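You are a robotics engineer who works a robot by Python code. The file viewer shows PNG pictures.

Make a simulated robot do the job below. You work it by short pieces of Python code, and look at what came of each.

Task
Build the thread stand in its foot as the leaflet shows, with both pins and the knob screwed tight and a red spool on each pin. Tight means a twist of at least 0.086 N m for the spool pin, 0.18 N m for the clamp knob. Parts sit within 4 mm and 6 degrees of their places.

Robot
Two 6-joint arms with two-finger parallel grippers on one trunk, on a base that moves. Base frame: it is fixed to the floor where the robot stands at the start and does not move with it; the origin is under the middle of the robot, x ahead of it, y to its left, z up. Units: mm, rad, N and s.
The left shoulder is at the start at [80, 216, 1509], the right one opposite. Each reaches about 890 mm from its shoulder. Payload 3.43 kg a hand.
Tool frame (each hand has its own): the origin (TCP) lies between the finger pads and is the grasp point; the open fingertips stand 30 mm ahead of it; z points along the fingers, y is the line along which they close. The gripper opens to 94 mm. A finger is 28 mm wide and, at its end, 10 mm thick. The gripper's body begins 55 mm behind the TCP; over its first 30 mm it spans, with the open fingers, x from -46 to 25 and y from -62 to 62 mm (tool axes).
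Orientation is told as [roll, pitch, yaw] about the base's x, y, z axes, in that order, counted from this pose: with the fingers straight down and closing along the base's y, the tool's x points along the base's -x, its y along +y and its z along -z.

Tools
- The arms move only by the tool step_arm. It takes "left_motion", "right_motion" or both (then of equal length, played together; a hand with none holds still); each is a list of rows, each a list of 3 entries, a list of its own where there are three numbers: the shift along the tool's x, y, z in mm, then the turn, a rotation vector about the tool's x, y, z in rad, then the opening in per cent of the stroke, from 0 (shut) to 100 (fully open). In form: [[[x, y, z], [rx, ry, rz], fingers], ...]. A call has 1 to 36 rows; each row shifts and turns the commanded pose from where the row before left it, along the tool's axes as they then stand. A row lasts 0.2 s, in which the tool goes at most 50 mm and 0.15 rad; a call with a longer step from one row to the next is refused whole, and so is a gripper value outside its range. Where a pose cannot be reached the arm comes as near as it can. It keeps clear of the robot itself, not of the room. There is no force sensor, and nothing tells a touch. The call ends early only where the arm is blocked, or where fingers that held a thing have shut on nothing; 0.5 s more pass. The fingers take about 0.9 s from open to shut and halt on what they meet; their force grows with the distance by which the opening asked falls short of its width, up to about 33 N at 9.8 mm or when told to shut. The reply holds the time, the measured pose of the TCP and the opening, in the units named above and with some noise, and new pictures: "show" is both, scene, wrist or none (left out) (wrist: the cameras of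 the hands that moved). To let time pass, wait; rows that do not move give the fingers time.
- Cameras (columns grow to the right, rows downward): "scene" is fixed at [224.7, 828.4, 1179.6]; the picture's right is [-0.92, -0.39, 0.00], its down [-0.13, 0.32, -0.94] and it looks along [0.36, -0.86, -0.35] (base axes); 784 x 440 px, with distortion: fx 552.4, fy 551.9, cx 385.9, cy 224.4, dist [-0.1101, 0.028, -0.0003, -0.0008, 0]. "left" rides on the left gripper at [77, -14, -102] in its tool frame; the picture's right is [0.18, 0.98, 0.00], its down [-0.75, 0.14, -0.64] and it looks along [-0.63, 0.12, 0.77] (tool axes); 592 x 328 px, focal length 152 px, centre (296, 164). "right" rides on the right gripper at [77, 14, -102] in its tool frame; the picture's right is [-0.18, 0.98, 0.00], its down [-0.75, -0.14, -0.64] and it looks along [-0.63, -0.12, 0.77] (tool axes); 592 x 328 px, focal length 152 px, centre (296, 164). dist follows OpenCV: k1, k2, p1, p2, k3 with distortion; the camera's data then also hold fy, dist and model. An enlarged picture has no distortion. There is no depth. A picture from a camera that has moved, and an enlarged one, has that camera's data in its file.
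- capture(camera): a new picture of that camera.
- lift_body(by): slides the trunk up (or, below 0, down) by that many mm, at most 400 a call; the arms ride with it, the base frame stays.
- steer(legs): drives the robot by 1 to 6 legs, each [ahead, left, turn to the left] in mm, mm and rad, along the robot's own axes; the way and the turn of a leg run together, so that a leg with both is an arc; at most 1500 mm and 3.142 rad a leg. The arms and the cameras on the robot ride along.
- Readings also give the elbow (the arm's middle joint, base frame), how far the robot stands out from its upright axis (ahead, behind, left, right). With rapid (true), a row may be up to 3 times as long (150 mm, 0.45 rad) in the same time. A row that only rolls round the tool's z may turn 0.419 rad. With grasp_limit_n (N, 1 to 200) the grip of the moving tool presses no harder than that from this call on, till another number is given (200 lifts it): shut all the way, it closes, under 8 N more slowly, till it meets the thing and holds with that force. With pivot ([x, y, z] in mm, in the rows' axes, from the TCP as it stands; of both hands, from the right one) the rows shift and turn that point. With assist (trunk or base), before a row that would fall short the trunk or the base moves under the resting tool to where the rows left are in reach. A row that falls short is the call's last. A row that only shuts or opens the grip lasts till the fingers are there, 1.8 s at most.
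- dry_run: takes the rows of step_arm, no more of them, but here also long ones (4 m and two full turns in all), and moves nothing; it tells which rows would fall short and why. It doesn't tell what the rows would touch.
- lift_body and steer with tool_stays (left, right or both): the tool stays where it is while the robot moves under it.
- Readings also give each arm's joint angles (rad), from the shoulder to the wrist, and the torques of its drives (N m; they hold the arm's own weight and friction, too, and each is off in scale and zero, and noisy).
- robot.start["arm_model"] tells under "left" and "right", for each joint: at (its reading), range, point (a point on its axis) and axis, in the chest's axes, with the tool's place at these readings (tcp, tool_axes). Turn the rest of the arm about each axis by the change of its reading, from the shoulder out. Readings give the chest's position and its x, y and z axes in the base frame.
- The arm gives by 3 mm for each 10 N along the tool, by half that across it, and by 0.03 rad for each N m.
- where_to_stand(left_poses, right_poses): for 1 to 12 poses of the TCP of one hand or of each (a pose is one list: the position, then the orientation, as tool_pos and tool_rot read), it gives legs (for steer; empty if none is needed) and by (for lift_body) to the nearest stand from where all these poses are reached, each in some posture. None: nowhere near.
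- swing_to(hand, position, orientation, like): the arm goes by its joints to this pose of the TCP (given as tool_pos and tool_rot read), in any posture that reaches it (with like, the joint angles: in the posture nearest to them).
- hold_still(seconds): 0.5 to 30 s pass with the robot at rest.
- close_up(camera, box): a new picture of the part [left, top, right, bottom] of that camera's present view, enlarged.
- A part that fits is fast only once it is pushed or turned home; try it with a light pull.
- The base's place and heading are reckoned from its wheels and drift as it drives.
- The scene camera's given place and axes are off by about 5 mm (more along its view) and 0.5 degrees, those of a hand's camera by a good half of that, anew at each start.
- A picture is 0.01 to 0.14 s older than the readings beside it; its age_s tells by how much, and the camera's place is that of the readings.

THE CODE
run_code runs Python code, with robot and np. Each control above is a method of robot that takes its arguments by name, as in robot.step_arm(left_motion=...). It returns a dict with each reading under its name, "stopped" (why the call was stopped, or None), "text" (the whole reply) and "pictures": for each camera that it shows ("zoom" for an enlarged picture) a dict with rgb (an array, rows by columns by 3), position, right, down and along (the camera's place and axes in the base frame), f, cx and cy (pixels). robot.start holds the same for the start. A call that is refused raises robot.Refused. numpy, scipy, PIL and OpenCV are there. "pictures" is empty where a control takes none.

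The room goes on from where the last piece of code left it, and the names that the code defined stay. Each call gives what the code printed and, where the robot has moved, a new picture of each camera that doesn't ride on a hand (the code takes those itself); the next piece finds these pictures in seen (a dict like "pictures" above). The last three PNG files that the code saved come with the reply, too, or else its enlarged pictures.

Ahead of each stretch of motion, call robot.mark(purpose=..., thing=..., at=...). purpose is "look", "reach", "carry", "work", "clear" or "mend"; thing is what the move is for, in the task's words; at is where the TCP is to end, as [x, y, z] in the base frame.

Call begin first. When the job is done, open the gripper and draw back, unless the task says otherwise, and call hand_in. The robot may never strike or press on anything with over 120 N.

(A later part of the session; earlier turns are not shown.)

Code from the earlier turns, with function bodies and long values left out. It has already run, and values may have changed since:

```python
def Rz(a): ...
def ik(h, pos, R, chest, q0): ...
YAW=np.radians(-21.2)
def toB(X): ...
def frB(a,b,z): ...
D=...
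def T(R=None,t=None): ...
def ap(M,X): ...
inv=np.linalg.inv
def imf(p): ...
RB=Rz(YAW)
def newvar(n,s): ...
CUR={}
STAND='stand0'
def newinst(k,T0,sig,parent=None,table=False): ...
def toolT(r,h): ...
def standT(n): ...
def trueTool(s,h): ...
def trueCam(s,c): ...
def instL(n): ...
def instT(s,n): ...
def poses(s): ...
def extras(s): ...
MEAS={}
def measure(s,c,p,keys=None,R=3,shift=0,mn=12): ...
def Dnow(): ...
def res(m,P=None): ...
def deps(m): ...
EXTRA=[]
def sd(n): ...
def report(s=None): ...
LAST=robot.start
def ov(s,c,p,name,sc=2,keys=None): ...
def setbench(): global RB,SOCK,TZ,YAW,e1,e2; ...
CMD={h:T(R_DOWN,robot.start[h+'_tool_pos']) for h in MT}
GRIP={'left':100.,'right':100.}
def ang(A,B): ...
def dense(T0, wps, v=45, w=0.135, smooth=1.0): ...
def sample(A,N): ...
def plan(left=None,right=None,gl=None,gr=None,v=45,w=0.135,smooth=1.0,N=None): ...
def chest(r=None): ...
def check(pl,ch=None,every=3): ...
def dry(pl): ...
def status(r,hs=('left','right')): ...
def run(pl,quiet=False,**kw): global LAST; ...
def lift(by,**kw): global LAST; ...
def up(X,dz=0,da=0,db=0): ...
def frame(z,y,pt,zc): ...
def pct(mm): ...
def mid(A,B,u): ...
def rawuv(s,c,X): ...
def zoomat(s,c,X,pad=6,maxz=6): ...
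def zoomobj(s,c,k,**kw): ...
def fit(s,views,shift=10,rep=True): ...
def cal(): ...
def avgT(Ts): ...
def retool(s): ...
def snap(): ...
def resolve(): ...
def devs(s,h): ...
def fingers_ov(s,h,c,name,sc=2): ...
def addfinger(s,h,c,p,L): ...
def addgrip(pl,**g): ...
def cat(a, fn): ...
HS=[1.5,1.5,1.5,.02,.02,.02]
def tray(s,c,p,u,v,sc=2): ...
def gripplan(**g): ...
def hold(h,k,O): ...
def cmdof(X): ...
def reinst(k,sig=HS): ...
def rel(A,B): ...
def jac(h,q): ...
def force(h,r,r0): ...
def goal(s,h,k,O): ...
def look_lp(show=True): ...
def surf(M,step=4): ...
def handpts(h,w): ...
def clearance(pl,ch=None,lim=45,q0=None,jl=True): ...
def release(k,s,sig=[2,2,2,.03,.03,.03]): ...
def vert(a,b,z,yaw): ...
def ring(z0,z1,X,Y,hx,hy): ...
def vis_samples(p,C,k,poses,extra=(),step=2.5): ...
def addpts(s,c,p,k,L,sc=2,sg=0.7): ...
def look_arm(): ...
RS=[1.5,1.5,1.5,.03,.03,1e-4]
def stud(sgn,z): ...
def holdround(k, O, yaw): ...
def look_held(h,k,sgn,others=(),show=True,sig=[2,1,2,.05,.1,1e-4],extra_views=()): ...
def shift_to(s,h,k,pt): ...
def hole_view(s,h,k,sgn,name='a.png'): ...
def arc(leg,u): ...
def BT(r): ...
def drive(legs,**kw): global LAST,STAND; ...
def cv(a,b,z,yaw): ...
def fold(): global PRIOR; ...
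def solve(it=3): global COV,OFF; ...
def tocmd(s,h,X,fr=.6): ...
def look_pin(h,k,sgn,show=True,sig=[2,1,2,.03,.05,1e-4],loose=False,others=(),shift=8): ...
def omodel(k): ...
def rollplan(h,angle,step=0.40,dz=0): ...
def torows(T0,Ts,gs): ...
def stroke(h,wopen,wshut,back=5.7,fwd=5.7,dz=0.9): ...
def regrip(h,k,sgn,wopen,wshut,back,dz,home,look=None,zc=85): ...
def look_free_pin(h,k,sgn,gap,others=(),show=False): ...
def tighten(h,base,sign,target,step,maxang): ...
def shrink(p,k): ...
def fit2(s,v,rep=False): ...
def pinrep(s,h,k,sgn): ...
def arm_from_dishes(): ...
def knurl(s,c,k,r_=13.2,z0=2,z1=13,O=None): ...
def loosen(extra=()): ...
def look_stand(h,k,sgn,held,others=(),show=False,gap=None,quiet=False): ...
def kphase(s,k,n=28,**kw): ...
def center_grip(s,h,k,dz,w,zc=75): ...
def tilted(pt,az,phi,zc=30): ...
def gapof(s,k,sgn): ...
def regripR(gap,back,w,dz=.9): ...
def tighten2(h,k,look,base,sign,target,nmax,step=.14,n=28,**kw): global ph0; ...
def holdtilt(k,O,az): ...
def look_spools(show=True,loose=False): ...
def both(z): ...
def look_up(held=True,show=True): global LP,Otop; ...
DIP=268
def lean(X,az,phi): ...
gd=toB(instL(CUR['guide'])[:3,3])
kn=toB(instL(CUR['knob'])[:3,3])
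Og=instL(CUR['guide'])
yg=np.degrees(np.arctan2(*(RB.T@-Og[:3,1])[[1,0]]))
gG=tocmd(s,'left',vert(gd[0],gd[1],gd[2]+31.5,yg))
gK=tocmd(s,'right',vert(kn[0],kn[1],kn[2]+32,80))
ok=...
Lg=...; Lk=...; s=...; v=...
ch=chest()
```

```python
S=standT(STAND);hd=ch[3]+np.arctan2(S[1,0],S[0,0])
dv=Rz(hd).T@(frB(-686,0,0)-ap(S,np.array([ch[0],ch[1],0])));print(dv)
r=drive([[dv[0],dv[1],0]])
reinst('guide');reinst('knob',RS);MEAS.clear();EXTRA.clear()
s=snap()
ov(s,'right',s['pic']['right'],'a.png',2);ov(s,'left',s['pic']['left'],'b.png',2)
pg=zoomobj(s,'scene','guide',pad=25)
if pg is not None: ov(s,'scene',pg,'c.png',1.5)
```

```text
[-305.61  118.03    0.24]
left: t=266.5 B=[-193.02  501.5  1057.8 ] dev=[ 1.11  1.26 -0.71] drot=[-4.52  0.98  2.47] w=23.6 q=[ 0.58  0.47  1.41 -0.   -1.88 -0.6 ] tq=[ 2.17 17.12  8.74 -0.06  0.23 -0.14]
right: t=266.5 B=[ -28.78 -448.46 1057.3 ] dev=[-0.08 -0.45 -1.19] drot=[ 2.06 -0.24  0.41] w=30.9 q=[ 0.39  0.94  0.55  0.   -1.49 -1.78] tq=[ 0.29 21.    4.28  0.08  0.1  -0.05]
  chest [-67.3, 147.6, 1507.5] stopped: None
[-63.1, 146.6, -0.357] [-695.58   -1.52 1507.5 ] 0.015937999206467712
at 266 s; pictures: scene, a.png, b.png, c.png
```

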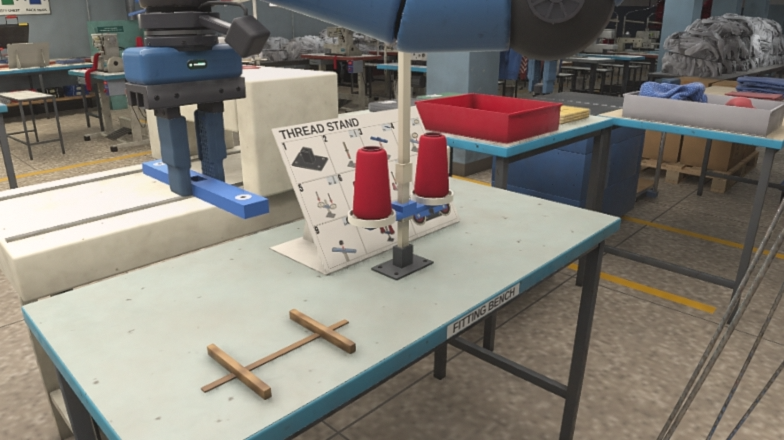

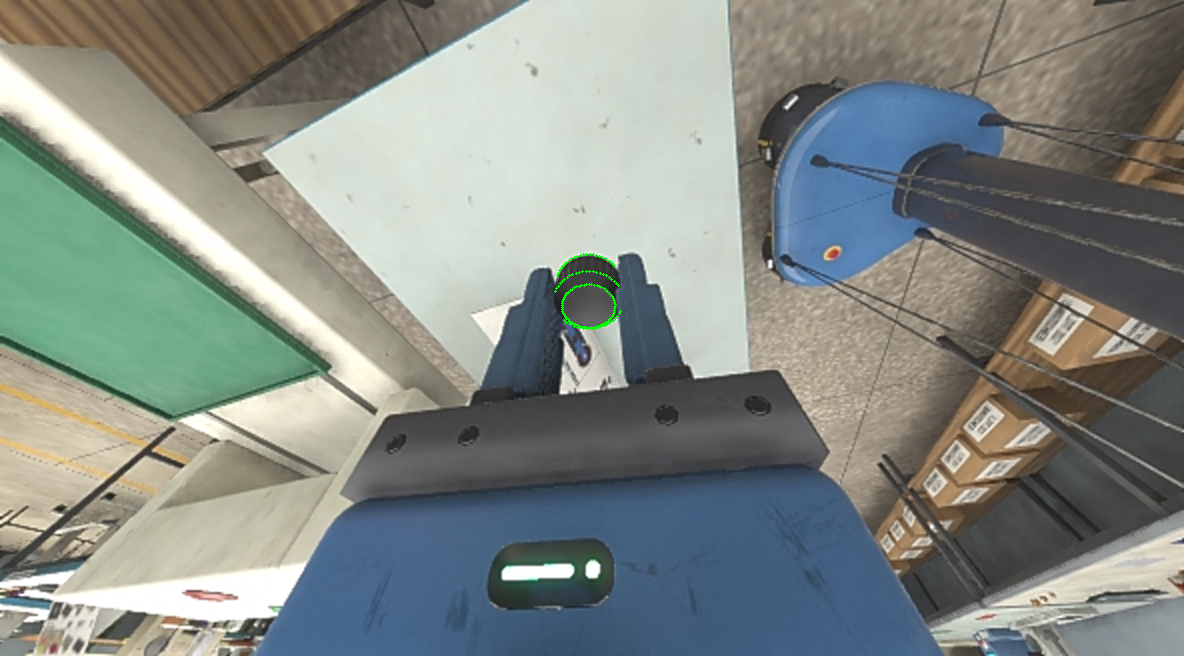

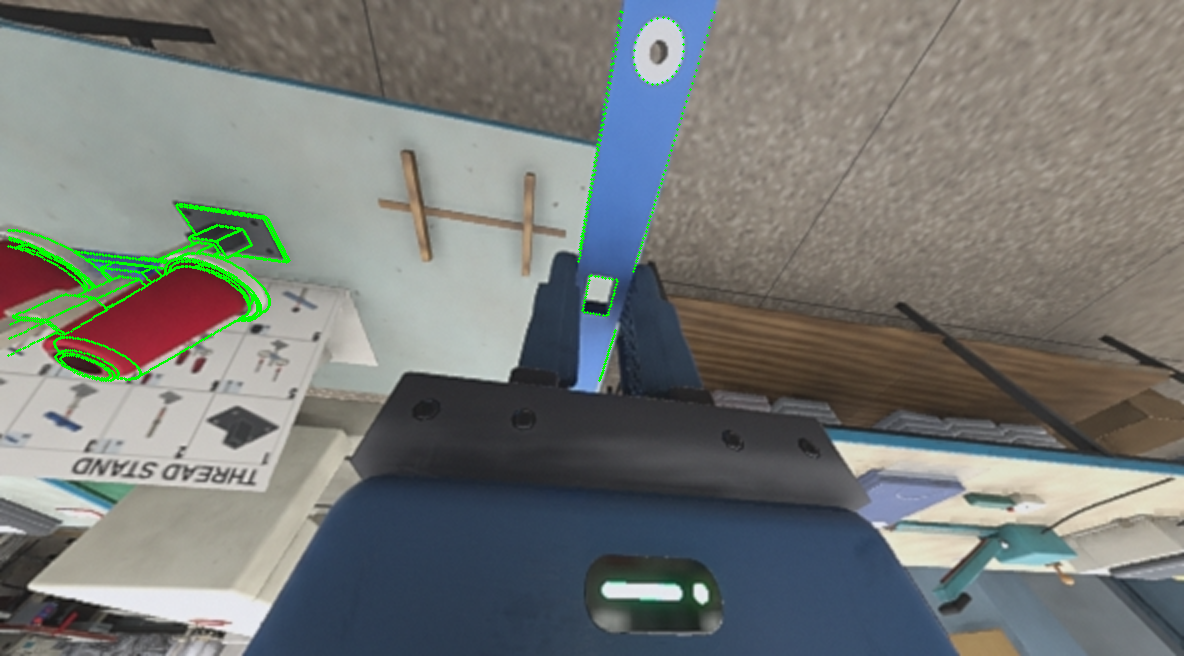

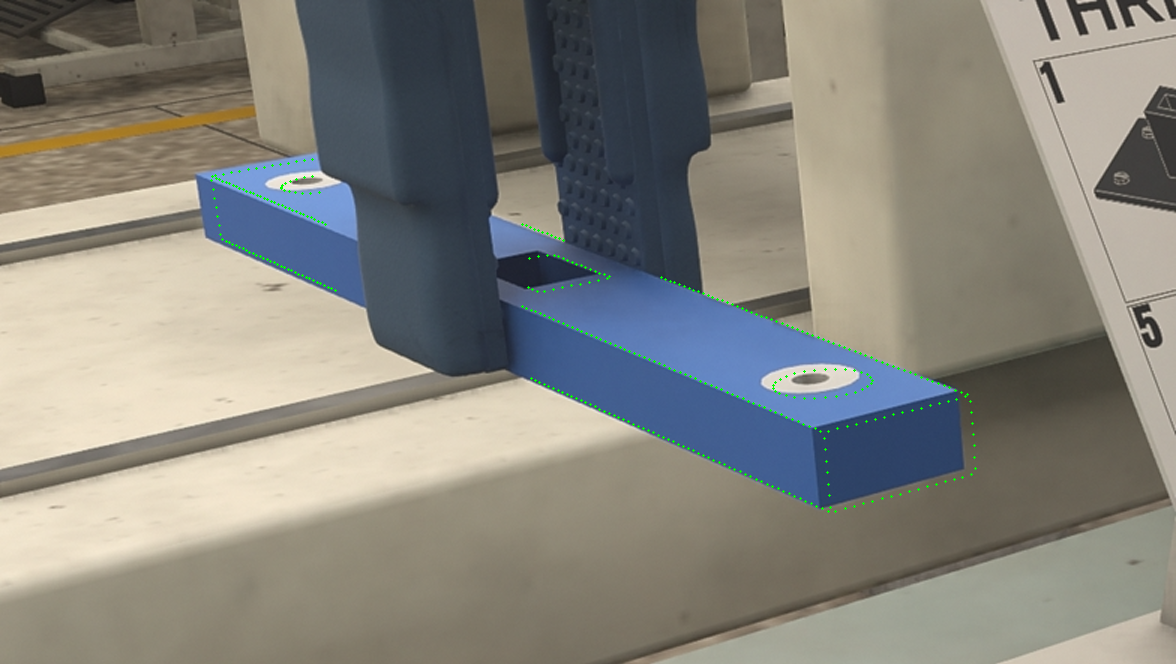

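```python
v=[('left',zoomobj(s,'left','guide'),['guide']),('scene',pg,['guide']),('right',zoomobj(s,'right','knob'),['knob']),('left',zoomobj(s,'left',['foot','spool2']),['spool2','foot'])]
fit2(s,v,False);fit2(s,v,True);cal()
ov(s,'left',v[3][1],'b.png',2);ov(s,'scene',pg,'c.png',1.5)
print(rel(Lg,instL(CUR['guide'])),rel(Lk,instL(CUR['knob'])))
UP=instL(CUR['up']);print(toB(ap(UP,[0,0,D['ust']])))
Oseat=UP@T(t=[0,0,D['uc1']])
for fl in(0,np.pi):
    X=cmdof(hold('left','guide',Oseat@T(Rz(fl))));print(fl,toB(X[:3,3]),RB.T@X[:3,0])
```

```text
s99 left guide n=128/128 med=0.25 in=0.87
  s99 scene guide n=375/375 med=0.10 in=1.00
  s99 right knob n=243/275 med=0.19 in=0.94
  s99 left spool2 n=220/283 med=0.23 in=0.83
  s99 left foot n=250/253 med=0.14 in=0.98
scene [ 2.72  1.21 -0.95 -0.94 -2.62  1.1 ] [0.33 0.15 0.31 0.13 0.3  0.14]
left [-4.11 -3.09  2.68 -2.23  2.99  3.41] [0.1  0.12 0.14 0.41 0.41 0.38]
right [ 1.65 -3.17 -0.11  2.43 -1.65 -1.79] [0.1  0.11 0.12 0.34 0.35 0.36]
tz [-2.63] [0.06]
stand2 [ 3.77  0.46  0.18  0.09 -0.35 -0.28] [0.93 1.34 0.43 0.81 0.8  1.55]
[-0.07  0.22  0.29  1.49  8.16 -2.29] [ 0.4   0.12 -0.87 -0.03  1.98  0.  ]
[   0.42   -1.08 1178.35]
0 [  -2.49   -1.91 1184.99] [-0.02  1.   -0.  ]
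3.141592653589793 [  -2.67   -2.96 1184.99] [ 0.02 -1.   -0.  ]
at 266 s; pictures: b.png, c.png
```

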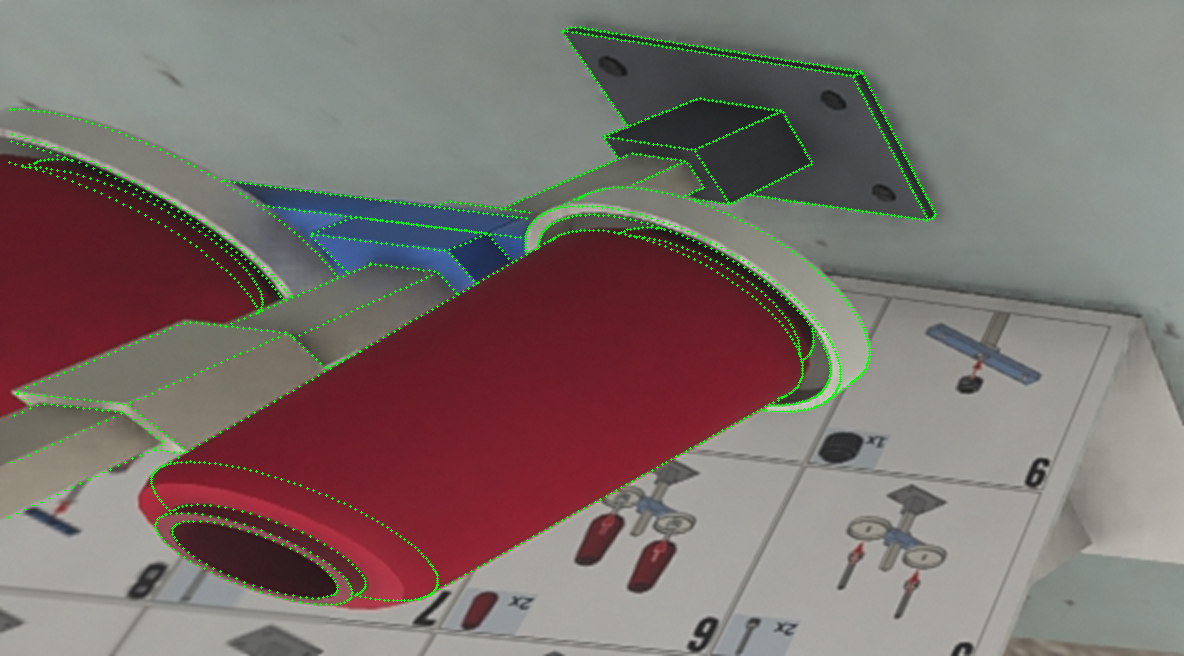

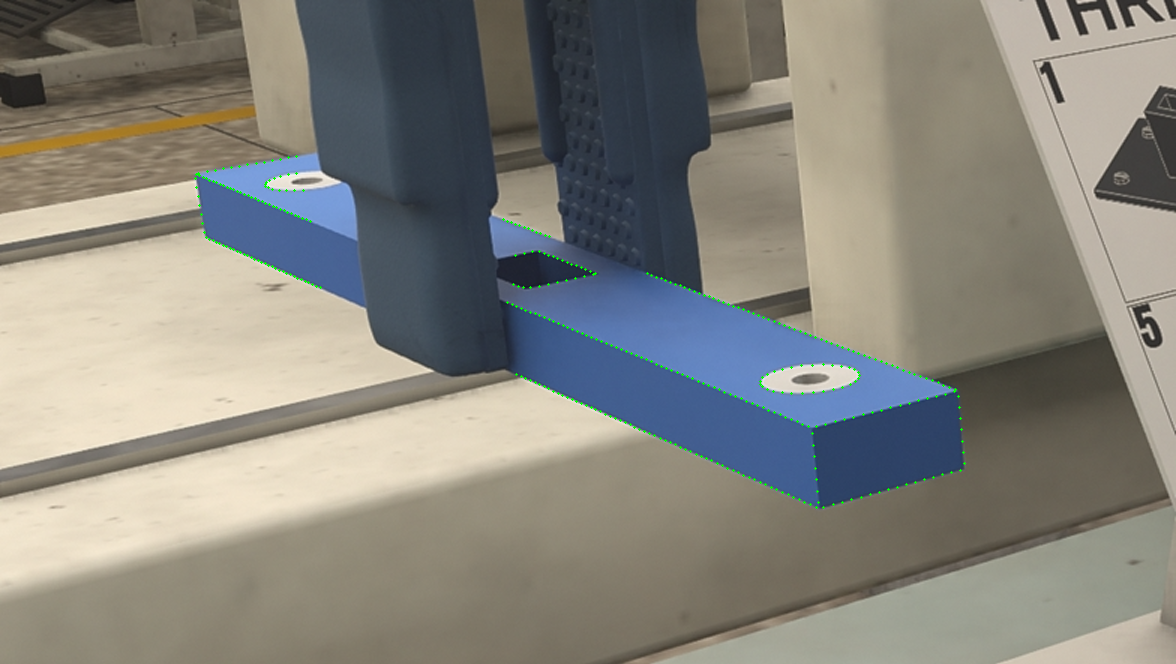

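```python
XG=cmdof(hold('left','guide',Oseat))
WK=cv(25,-260,1212,155)
pl=plan(left=[cv(-30,360,1170,-50),up(XG,43,12,190),(up(XG,43,2,15),40),(up(XG,29),14)],right=[WK])
clearance(pl,lim=60);d=dry(pl)
for X in pl['left'][0][6:]:print(toB(X[:3,3]))
```

```text
left 19 rows ikerr 0.0 qmin [-0.35  0.48  0.75 -0.   -1.99 -1.47] qmax [ 0.55  1.09  1.41  0.   -1.84 -0.62] qend [-0.35  1.09  0.75  0.   -1.84 -1.21]
right 19 rows ikerr 0.0 qmin [ 0.09  0.89  0.58 -0.   -1.92 -2.78] qmax [ 0.39  1.    0.93 -0.   -1.51 -1.79] qend [ 0.09  1.    0.92 -0.   -1.92 -2.78]
l.guide-up 5@18; l.fingers-up 10@18
every row is in reach
[ -40.07  362.38 1165.27]
[ -26.56  332.47 1178.52]
[ -18.19  298.97 1190.  ]
[  -9.82  265.47 1201.48]
[  -1.45  231.97 1212.96]
[   6.26  198.1  1223.72]
[   7.95  160.87 1227.98]
[   5.7   121.45 1227.99]
[   3.45   82.03 1227.99]
[   1.2    42.6  1227.99]
[  -0.75   12.92 1224.88]
[  -2.05    1.35 1217.03]
[  -2.49   -1.91 1213.99]
at 266 s; pictures: scene
```

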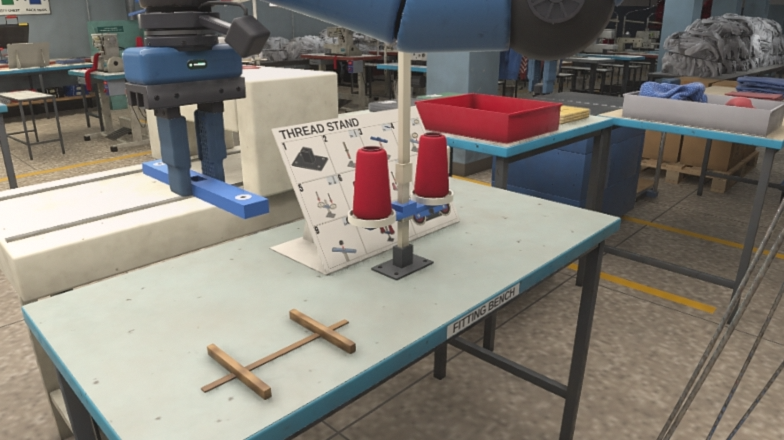

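```python
pl=plan(left=[cv(-22,360,1170,-50),up(XG,44,18,190),(up(XG,44,2,8),40),(up(XG,30),10)],right=[WK])
d=dry(pl);assert 'every row' in d['text']
robot.mark(purpose='carry',thing='thread guide',at=[float(x) for x in XG[:3,3]])
r=run(pl);r0=r
def look_top(gheld=True,show=True,rep=False):
    global UP,Oseat
    reinst('up',[2,2,.5,.02,.02,.04]);reinst('guide',HS if gheld else [4,4,1.5,.03,.03,.05]);loosen(('pinL','pinR','spool1','spool2'));MEAS.clear()
    s=snap();top=ap(instL(CUR['up']),[[0,0,245],[0,0,300]])
    v=[('left',zoomat(s,'left',top),['guide','up']),('left',zoomobj(s,'left',['guide']),['spool1','spool2','dish1','dish2','guide','up']),
       ('right',zoomobj(s,'right','guide'),['guide','up']),('right',zoomat(s,'right',top),['guide','up']),('scene',zoomat(s,'scene',top),['guide','up']),
       ('scene',zoomobj(s,'scene',['up','lp','foot']),['foot','lp','arm','dish1','dish2','up']),('right',zoomobj(s,'right',['foot','lp','spool1']),['foot','lp','arm','dish1','dish2','up'])]
    fit2(s,v,rep);s['v']=v;UP=instL(CUR['up']);Oseat=UP@T(t=[0,0,D['uc1']]);F=instL(CUR['foot'])
    print('guide/seat',rel(Oseat,poses(s)['guide']),'seat/foot',rel(F,Oseat),'lp',rel(F,instL(CUR['lp'])),'dev',devs(s,'left'))
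    if show:
        for i,n in((0,'a'),(3,'b'),(4,'c')):
            if v[i][1] is not None:ov(s,v[i][0],v[i][1],n+'.png',1.5)
    return s
s=look_top(rep=True)
```

```text
every row is in reach
left: t=271.3 B=[   0.33   -2.17 1217.2 ] dev=[ 2.82 -0.26  2.21] drot=[-4.5   2.51 -0.23] w=23.6 q=[-0.35  1.08  0.76  0.01 -1.85 -1.22] tq=[ 1.62 25.02  7.99 -0.11  0.13 -0.13]
right: t=271.3 B=[  24.9  -263.29 1211.  ] dev=[ 2.82 -1.95 -0.67] drot=[-0.39  5.51 -0.62] w=30.9 q=[ 0.09  1.    0.91  0.   -1.92 -2.78] tq=[ 0.54 22.22  4.48  0.14 -0.03 -0.05]
  chest [-64.2, 145.8, 1508.1] stopped: None
  s100 left guide n=128/128 med=0.16 in=0.96
  s100 left up n=24/26 med=0.33 in=0.88
  s100 left spool1 n=83/87 med=0.29 in=0.77
  s100 left spool2 n=153/157 med=0.32 in=0.82
  s100 left dish1 n=97/97 med=0.11 in=0.99
  s100 left dish2 n=86/86 med=0.87 in=0.51
  s100 left guide n=128/128 med=0.20 in=0.84
  s100 left up n=176/191 med=0.27 in=0.93
  s100 right up n=28/28 med=0.08 in=0.96
  s100 scene guide n=297/301 med=0.25 in=0.93
  s100 scene up n=313/327 med=0.31 in=0.81
  s100 scene foot n=249/253 med=0.13 in=0.98
  s100 scene lp n=109/115 med=0.17 in=0.96
  s100 scene arm n=128/152 med=0.36 in=0.89
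  s100 scene dish1 n=168/171 med=0.33 in=0.81
  s100 scene dish2 n=161/167 med=0.48 in=0.83
  s100 scene up n=463/466 med=0.20 in=0.92
  s100 right foot n=105/107 med=0.38 in=0.99
  s100 right lp n=14/14 med=0.08 in=0.86
  s100 right arm n=56/100 med=0.10 in=0.91
  s100 right dish1 n=91/100 med=0.16 in=0.98
  s100 right dish2 n=161/168 med=0.12 in=0.98
  s100 right up n=92/95 med=0.11 in=0.97
guide/seat [ 4.34 -1.24 30.76 -5.2   2.28 13.09] seat/foot [ -0.47   0.51 434.93  -1.6    0.13   6.98] lp [-0.26 -0.35  5.43 -4.11 -1.72  6.47] dev [ 2.45  0.55  1.38 -3.89  4.21 -0.22]
at 271 s; pictures: scene, a.png, b.png, c.png
```

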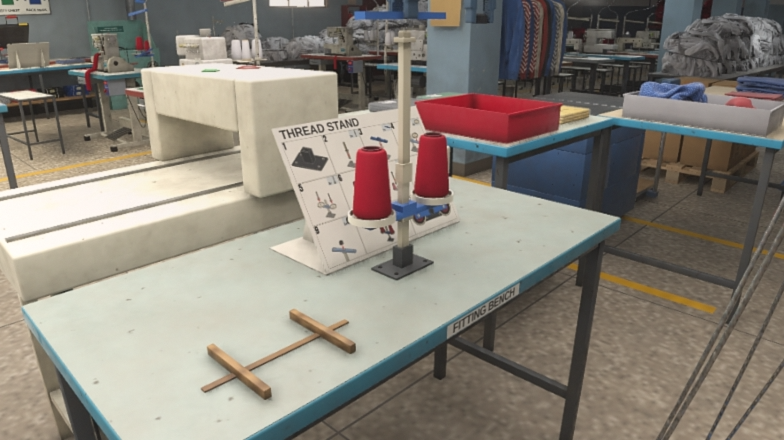

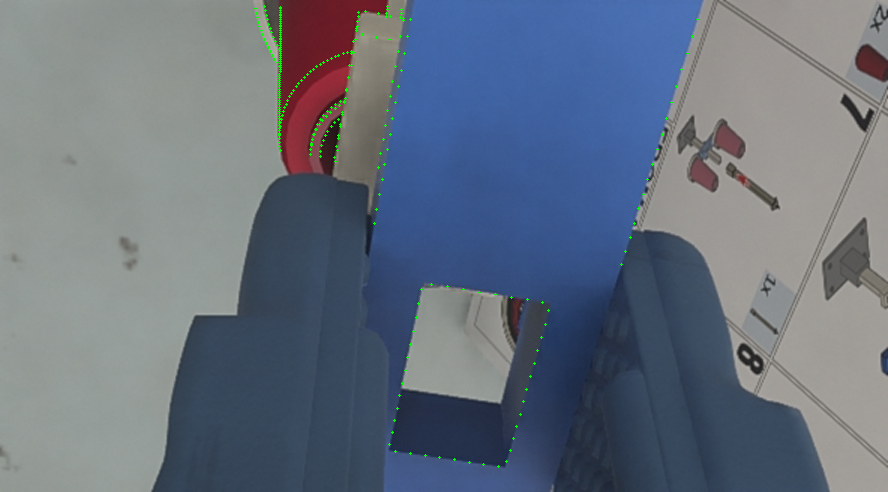

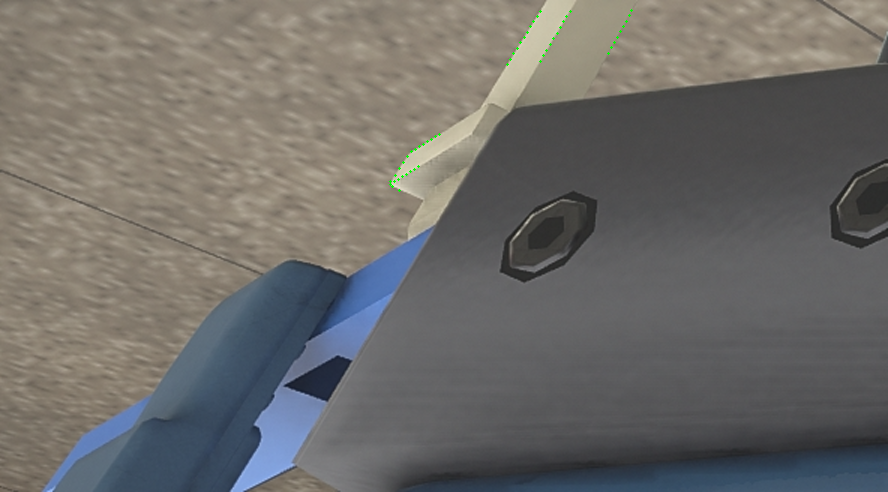

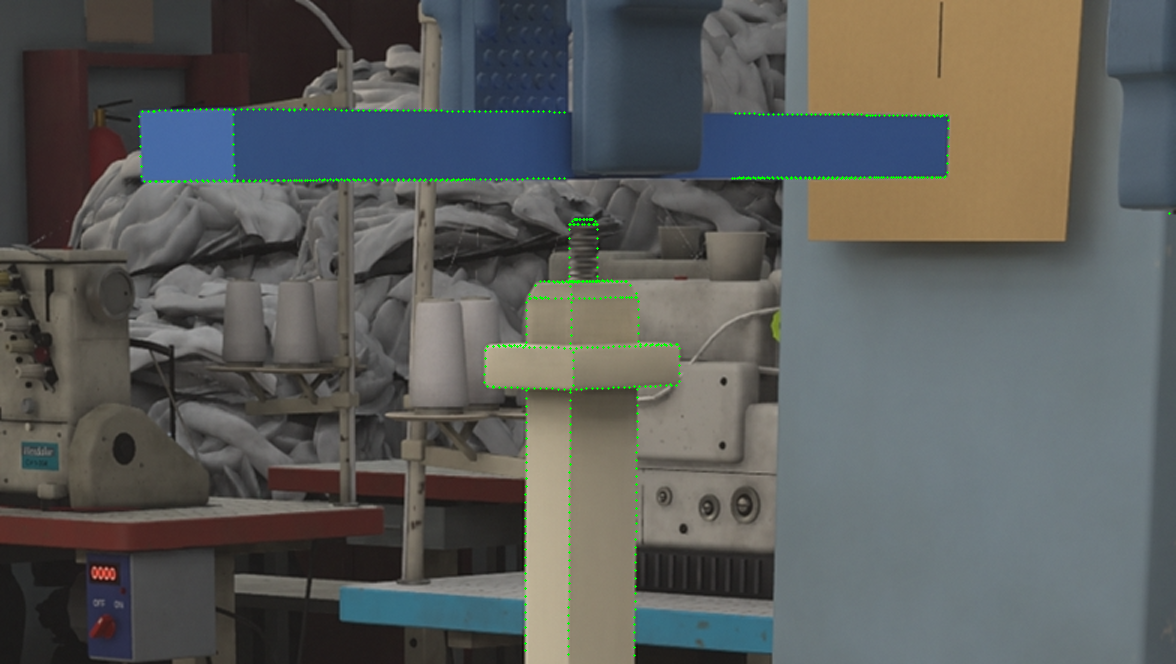

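```python
XG=goal(s,'left','guide',Oseat)
r=run(plan(left=[(up(XG,27),3.5),(up(XG,15),5)]))
s=look_top()
```

```text
left: t=272.8 B=[  -3.72   -0.32 1200.5 ] dev=[3.17 0.59 1.26] drot=[-2.12 -2.82  4.94] w=23.6 q=[-0.35  1.04  0.79 -0.   -1.83 -1.22] tq=[ 2.11 24.29  8.96 -0.13  0.02 -0.12]
  chest [-64.3, 145.6, 1508.1] stopped: None
guide/seat [ 0.25  0.4  14.11  1.24 -3.22  3.23] seat/foot [ -0.53   0.6  434.93  -1.57   0.06   8.32] lp [-0.29 -0.34  5.49 -4.21 -1.68  2.  ] dev [ 2.84  1.28  0.21 -2.76 -3.15  4.47]
at 273 s; pictures: scene, a.png, b.png, c.png
```

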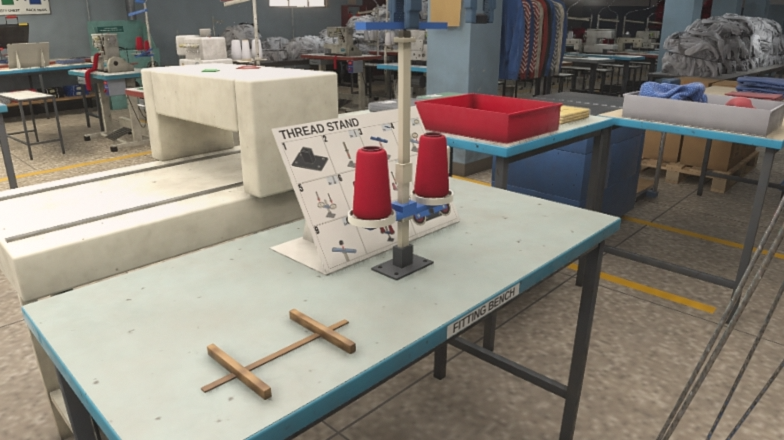

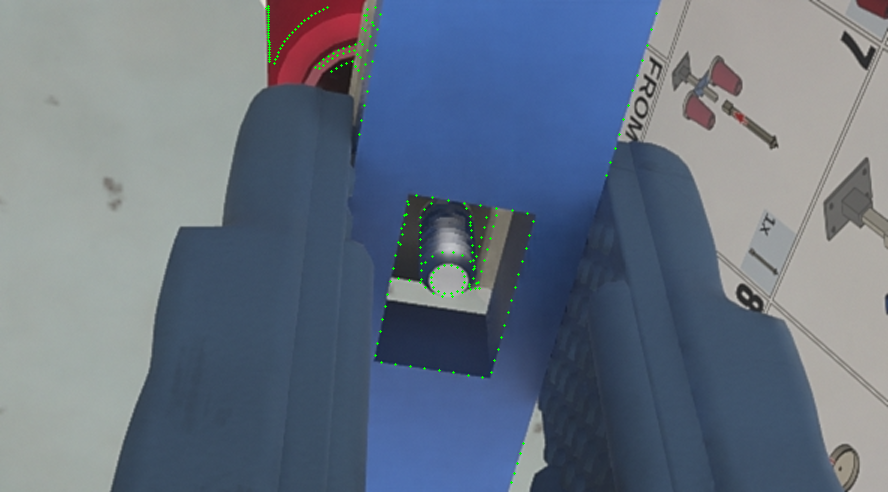

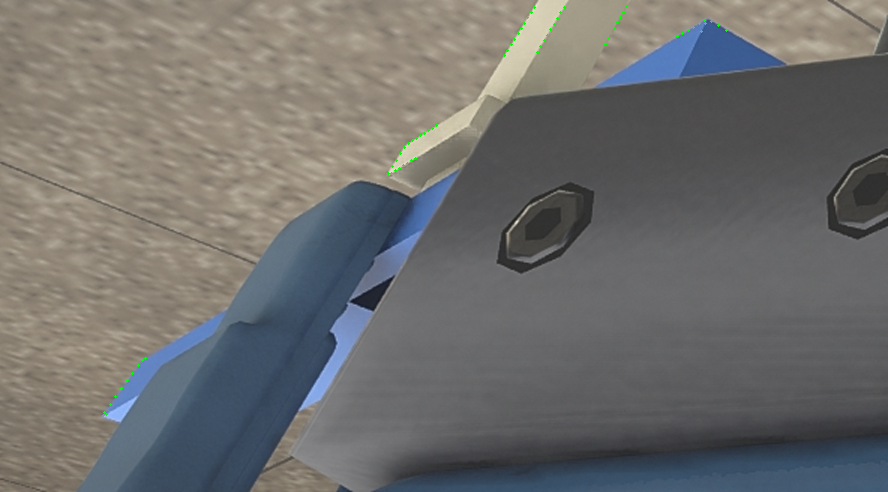

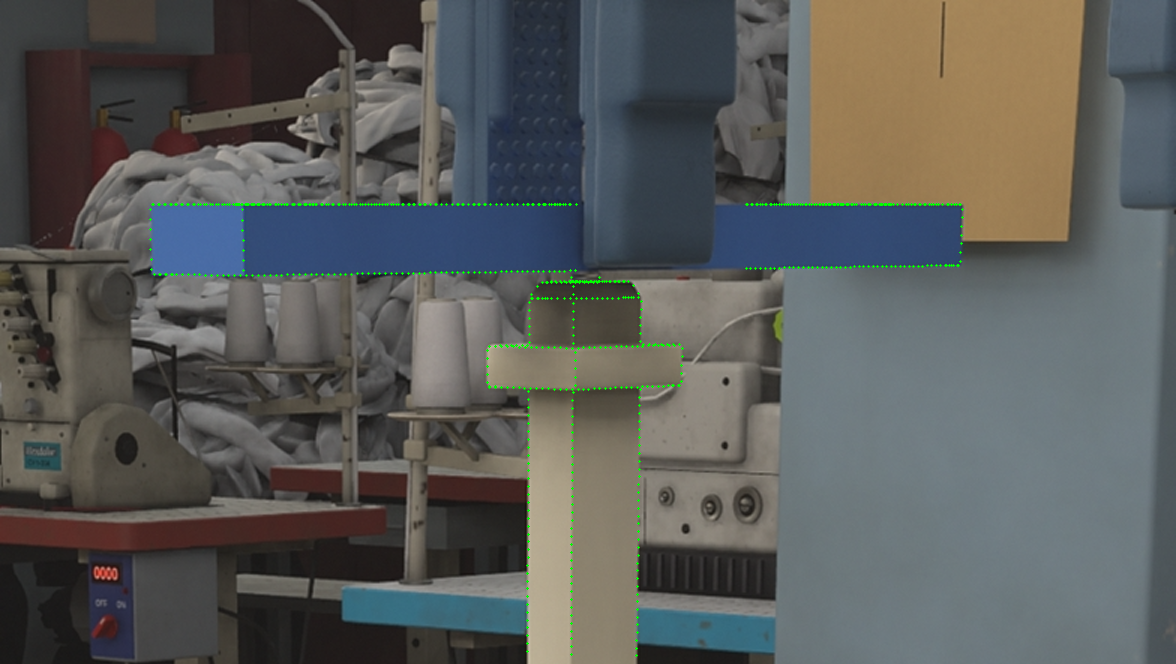

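```python
XG=goal(s,'left','guide',Oseat);r0=r
robot.mark(purpose='work',thing='thread guide',at=[float(x) for x in up(XG,-3)[:3,3]])
r=run(plan(left=[(up(XG,-3),4.5)]));print(force('left',r,r0))
s=look_top()
```

```text
left: t=274.2 B=[  -3.37    1.   1186.1 ] dev=[3.67 2.3  3.98] drot=[-2.79  0.2   6.38] w=23.6 q=[-0.35  1.04  0.75  0.01 -1.79 -1.22] tq=[ 1.44 21.17  7.88 -0.06  0.11 -0.13]
  chest [-66.9, 146.2, 1507.3] stopped: None
[-4.51  0.5  -4.15 -0.2  -0.99 -0.01]
guide/seat [-0.24 -0.08  0.28 -1.48 10.04  5.68] seat/foot [ -0.36   0.41 434.77  -2.7    1.96   5.47] lp [-0.39 -0.38  5.54 -3.58 -3.14 -1.55] dev [ 3.37  1.98  3.83 -3.48  0.16  5.74]
at 274 s; pictures: scene, a.png, b.png, c.png
```

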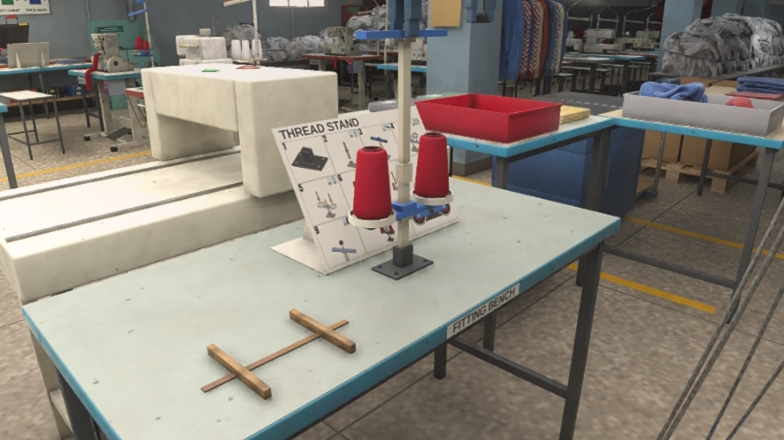

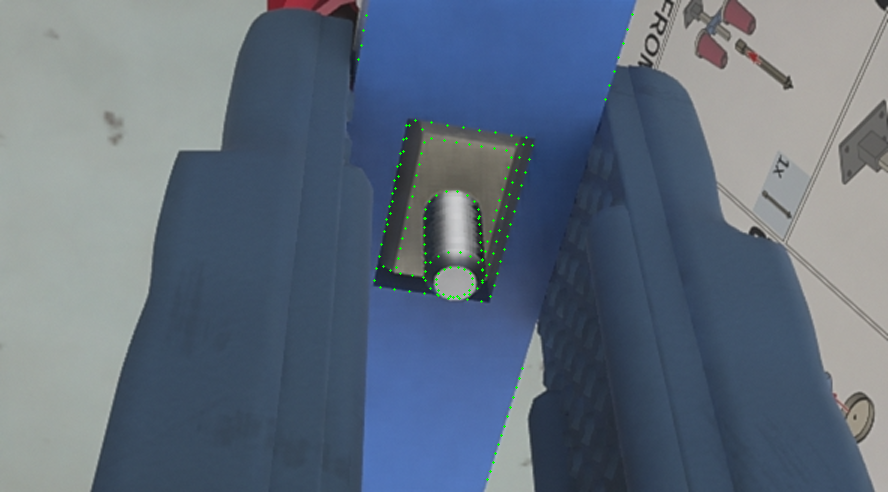

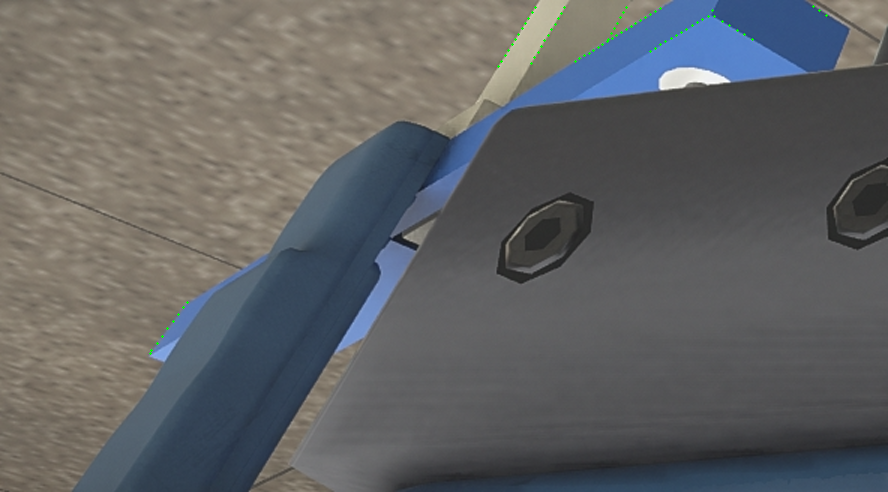

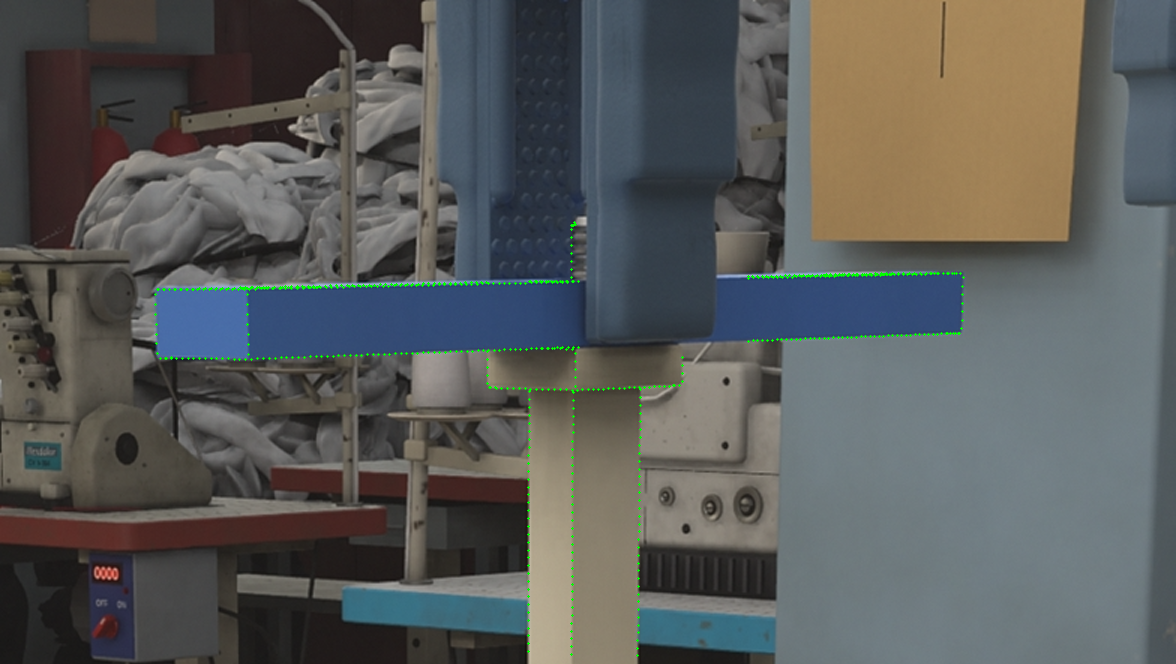

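```python
eL=cmdof(tilted(frB(-10,200,1245),-88,50))
robot.mark(purpose='clear',thing='thread guide',at=[float(x) for x in eL[:3,3]])
r=run({'left':([up(XG,-.5),up(XG,-.5)],[GRIP['left'],pct(44)])})
newinst('guide',Oseat,HS)
s=look_top(False,False)
def kseat(z=0): return instL(CUR['up'])@T(t=[0,0,D['uc1']+12+z])
XK=cmdof(holdround('knob',kseat(),182))
X0=CMD['left'].copy()
pl=plan(left=[(up(X0,30,0,5),20),eL],right=[(up(XK,30,10,-200),14),(up(XK,30,0,-6),40),(up(XK,18),9)])
clearance(pl,lim=60);d=dry(pl)
for X,Y in zip(pl['left'][0],pl['right'][0]):print(toB(X[:3,3]),toB(Y[:3,3]))
```

```text
left: t=275.1 B=[  -7.42   -1.01 1185.7 ] dev=[-0.38  0.29  1.08] drot=[-2.79  0.2   6.38] w=43.4 q=[-0.35  1.04  0.76  0.   -1.8  -1.22] tq=[ 1.87 24.2   8.27 -0.03  0.16 -0.14]
  chest [-64.4, 145.9, 1507.3] stopped: None
guide/seat [-0.16 -0.11  0.22  0.69  7.63  4.6 ] seat/foot [ -0.56   0.04 434.82  -0.69  -0.39   6.24] lp [-0.37 -0.35  5.58 -3.33 -1.22  1.59] dev [ 1.91  0.89  0.19 -3.29  0.39  6.73]
left 13 rows ikerr 0.0 qmin [-0.36  0.88  0.79 -0.   -1.99 -1.42] qmax [ 0.25  1.03  1.17  0.95 -1.82 -1.22] qend [ 0.25  0.91  1.03  0.95 -1.98 -1.42]
right 13 rows ikerr 32.7 qmin [-0.32  0.95  0.87  0.   -2.01 -3.  ] qmax [ 0.08  1.03  1.05  0.02 -1.9  -2.8 ] qend [-0.32  1.03  0.87  0.   -1.9  -2.84]
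r.knob-up 6@12; l.fingers-guide 8@1; l.fingers-up 8@0; r.fingers-up 14@12; r.knob-guide 18@12; r.fingers-guide 19@12
right hand would fall short: row 5 (row 5: joint 5, 6 at its end (1 is at the shoulder); short by 11.0 mm and 0.105 rad; no clear posture reaches the last pose from here; it does with the base 0.0 mm ahead and 100.0 to the left; with assist the robot looks for a place from which the rows are in reach)
[  -7.04   -0.71 1188.13] [  20.98 -257.31 1212.8 ]
[  -7.04    1.04 1198.66] [  17.91 -246.16 1215.94]
[  -7.2     8.02 1211.26] [  14.48 -233.68 1219.45]
[  -7.73   25.83 1219.62] [  11.05 -221.2  1222.95]
[  -8.49   50.45 1225.31] [   7.64 -208.37 1226.41]
[  -9.26   75.16 1230.97] [   4.86 -184.45 1228.37]
[ -10.03   99.87 1236.62] [   2.82 -147.4  1228.53]
[ -10.79  124.59 1242.27] [   0.84 -109.15 1228.53]
[ -11.56  149.3  1247.92] [  -1.13  -70.89 1228.53]
[ -12.33  174.02 1253.57] [  -3.09  -32.84 1228.49]
[ -13.09  198.71 1259.22] [  -4.27   -8.33 1225.4 ]
[ -13.65  216.77 1263.35] [  -4.4    -2.61 1219.02]
[ -13.84  222.78 1264.73] [  -4.4    -1.37 1216.53]
at 275 s; pictures: scene, 1002_zoom.png, 1003_zoom.png, 1004_zoom.png
```

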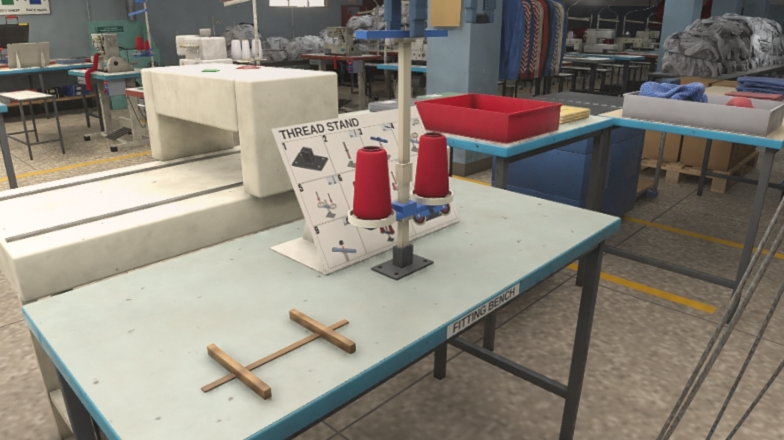

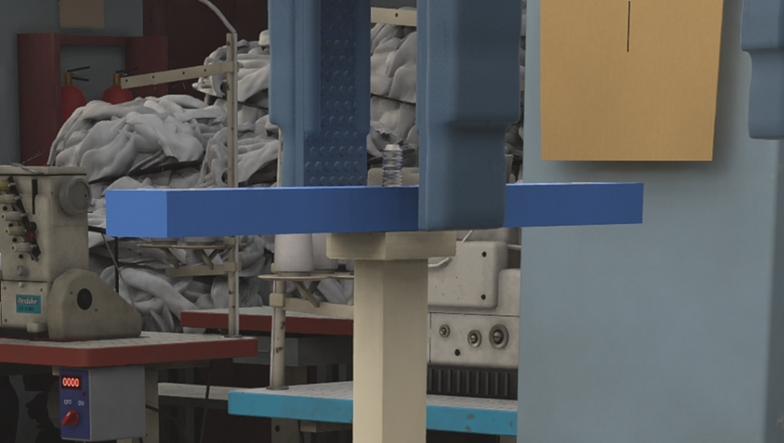

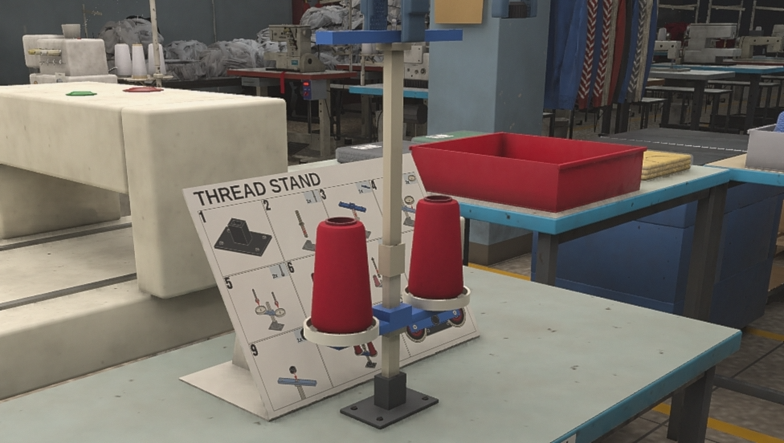

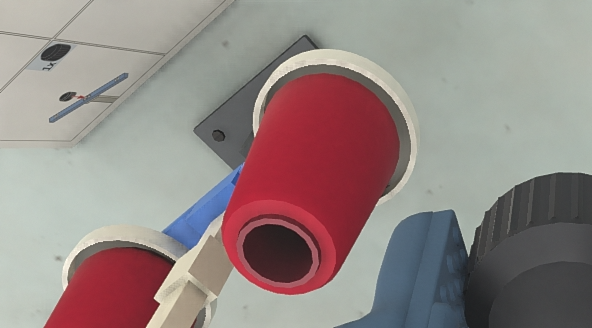

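```python
pl=plan(left=[(up(X0,30,0,5),20),eL],right=[(cv(30,-200,1226,162),13),cv(22,-100,1228,172),(up(XK,30,0,-6),40),(up(XK,18),9)])
clearance(pl,lim=60);d=dry(pl)
assert 'every row' in d['text']
robot.mark(purpose='carry',thing='clamp knob',at=[float(x) for x in XK[:3,3]])
r=run(pl);r0=r
def look_knob(held=True,show=True,rep=False,gap=None,quiet=False):
    Gu=inv(instL(CUR['up']))@instL(CUR['guide'])
    reinst('up',[2,2,.5,.02,.02,.05]);reinst('guide',[5,5,1,.03,.03,.08]);loosen(('pinL','pinR','spool1','spool2'));MEAS.clear();EXTRA.clear()
    if held:reinst('knob',[2,1,1.5,.03,.04,1e-4])
    else:newinst('knob',kseat(gap or 0),[5,5,2,.03,.03,1e-4])
    s=snap();top=ap(instL(CUR['up']),[[0,0,255],[0,0,300]])
    nu,ng,nl=CUR['up'],CUR['guide'],CUR['lp']
    EXTRA.append(([nu,ng],lambda:rel(instL(nu)@T(t=[0,0,D['uc1']+.1]),instL(ng))/[.3,.3,.2,8,10,40]))
    EXTRA.append(([nu,nl],lambda:rel(instL(nl)@T(t=[0,0,D['lpl']-30.3]),instL(nu))/[.3,.3,.2,20,20,40]))
    v=[('right',zoomat(s,'right',top),['guide','knob']),('right',zoomobj(s,'right',['guide']),['up','guide']),
       ('left',zoomobj(s,'left','guide'),['up','guide','knob']),('scene',zoomat(s,'scene',top),['up','guide','knob']),
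       ('scene',zoomobj(s,'scene',['up','lp','foot']),['foot','lp','arm','dish1','dish2','up']),('left',zoomobj(s,'left',['up']),['lp','arm','dish1','dish2','guide','up'])]
    fit2(s,v,rep);s['v']=v;F=instL(CUR['foot']);K=poses(s)['knob'];A=kseat()
    s['e']=ap(inv(A),K[:3,3]);s['top']=rel(F,A);s['gy']=rel(F,instL(CUR['guide']))[5]
    if not quiet:
        print('knob/seat',s['e'],'axis',(1e3*A[:3,:3].T@K[:3,2])[:2],'seat/foot',s['top'],'guideyaw %.0f'%s['gy'],'\n lp',rel(F,instL(CUR['lp'])),'dev',devs(s,'right'),'in tool',(inv(trueTool(s,'right'))@K)[:3,3],1e3*(inv(trueTool(s,'right'))@K)[:2,2])
    if show:
        for i,n in((0,'a'),(2,'b'),(3,'c')):
            if v[i][1] is not None:ov(s,v[i][0],v[i][1],n+'.png',1.5)
    return s
s=look_knob(rep=True)
```

```text
left 13 rows ikerr 0.0 qmin [-0.36  0.88  0.79 -0.   -1.99 -1.42] qmax [ 0.25  1.03  1.17  0.95 -1.82 -1.22] qend [ 0.25  0.91  1.03  0.95 -1.98 -1.42]
right 13 rows ikerr 0.0 qmin [-0.32  0.99  0.87 -0.   -1.96 -2.84] qmax [ 0.08  1.03  0.95  0.   -1.9  -2.78] qend [-0.32  1.03  0.87  0.   -1.9  -2.84]
r.knob-up 6@12; l.fingers-guide 8@1; l.fingers-up 8@0; r.fingers-up 14@12; r.knob-guide 18@12; r.fingers-guide 19@12
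every row is in reach
left: t=278.2 B=[ -10.27  225.33 1264.4 ] dev=[ 3.57  2.55 -0.33] drot=[-2.03 -3.18 -0.22] w=43.4 q=[ 0.26  0.93  1.    0.95 -1.97 -1.44] tq=[ 1.87 22.46  8.05  0.61  0.22 -0.12]
right: t=278.2 B=[  -2.65   -3.33 1216.2 ] dev=[ 1.75 -1.96 -0.33] drot=[ 2.78 -3.38 -5.88] w=30.9 q=[-0.32  1.03  0.86  0.01 -1.9  -2.83] tq=[ 0.64 21.77  4.59  0.19 -0.07 -0.15]
  chest [-64.5, 145.7, 1507.3] stopped: None
  s104 right guide n=184/197 med=0.07 in=0.99
  s104 right knob n=241/275 med=0.18 in=0.94
  s104 right up n=278/293 med=0.23 in=0.89
  s104 right guide n=271/276 med=0.09 in=1.00
  s104 left up n=93/93 med=0.47 in=0.86
  s104 left guide n=294/303 med=0.18 in=0.97
  s104 left knob n=20/20 med=0.61 in=0.95
  s104 scene up n=204/213 med=0.34 in=0.85
  s104 scene guide n=458/460 med=0.34 in=0.83
  s104 scene knob n=102/105 med=0.29 in=0.94
  s104 scene foot n=253/253 med=0.12 in=0.98
  s104 scene lp n=99/112 med=0.13 in=0.96
  s104 scene arm n=125/149 med=0.20 in=0.89
  s104 scene dish1 n=169/171 med=0.34 in=0.86
  s104 scene dish2 n=161/165 med=0.50 in=0.80
  s104 scene up n=380/393 med=0.26 in=0.85
  s104 left dish2 n=119/122 med=0.22 in=0.96
  s104 left guide n=244/245 med=0.32 in=0.83
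  s104 left up n=299/300 med=0.45 in=0.74
knob/seat [ 1.33 -2.06 17.4 ] axis [ 1.33 -0.06] seat/foot [ -0.4    0.45 446.87  -2.14  -0.22   2.07] guideyaw 12 
 lp [-0.23 -0.28  5.47 -1.31 -0.08 11.36] dev [ 2.3  -1.66 -0.19  3.16 -3.69 -6.03] in tool [-0.17 -0.25 31.72] [ 1.24 -7.77]
at 278 s; pictures: scene, a.png, b.png, c.png
```

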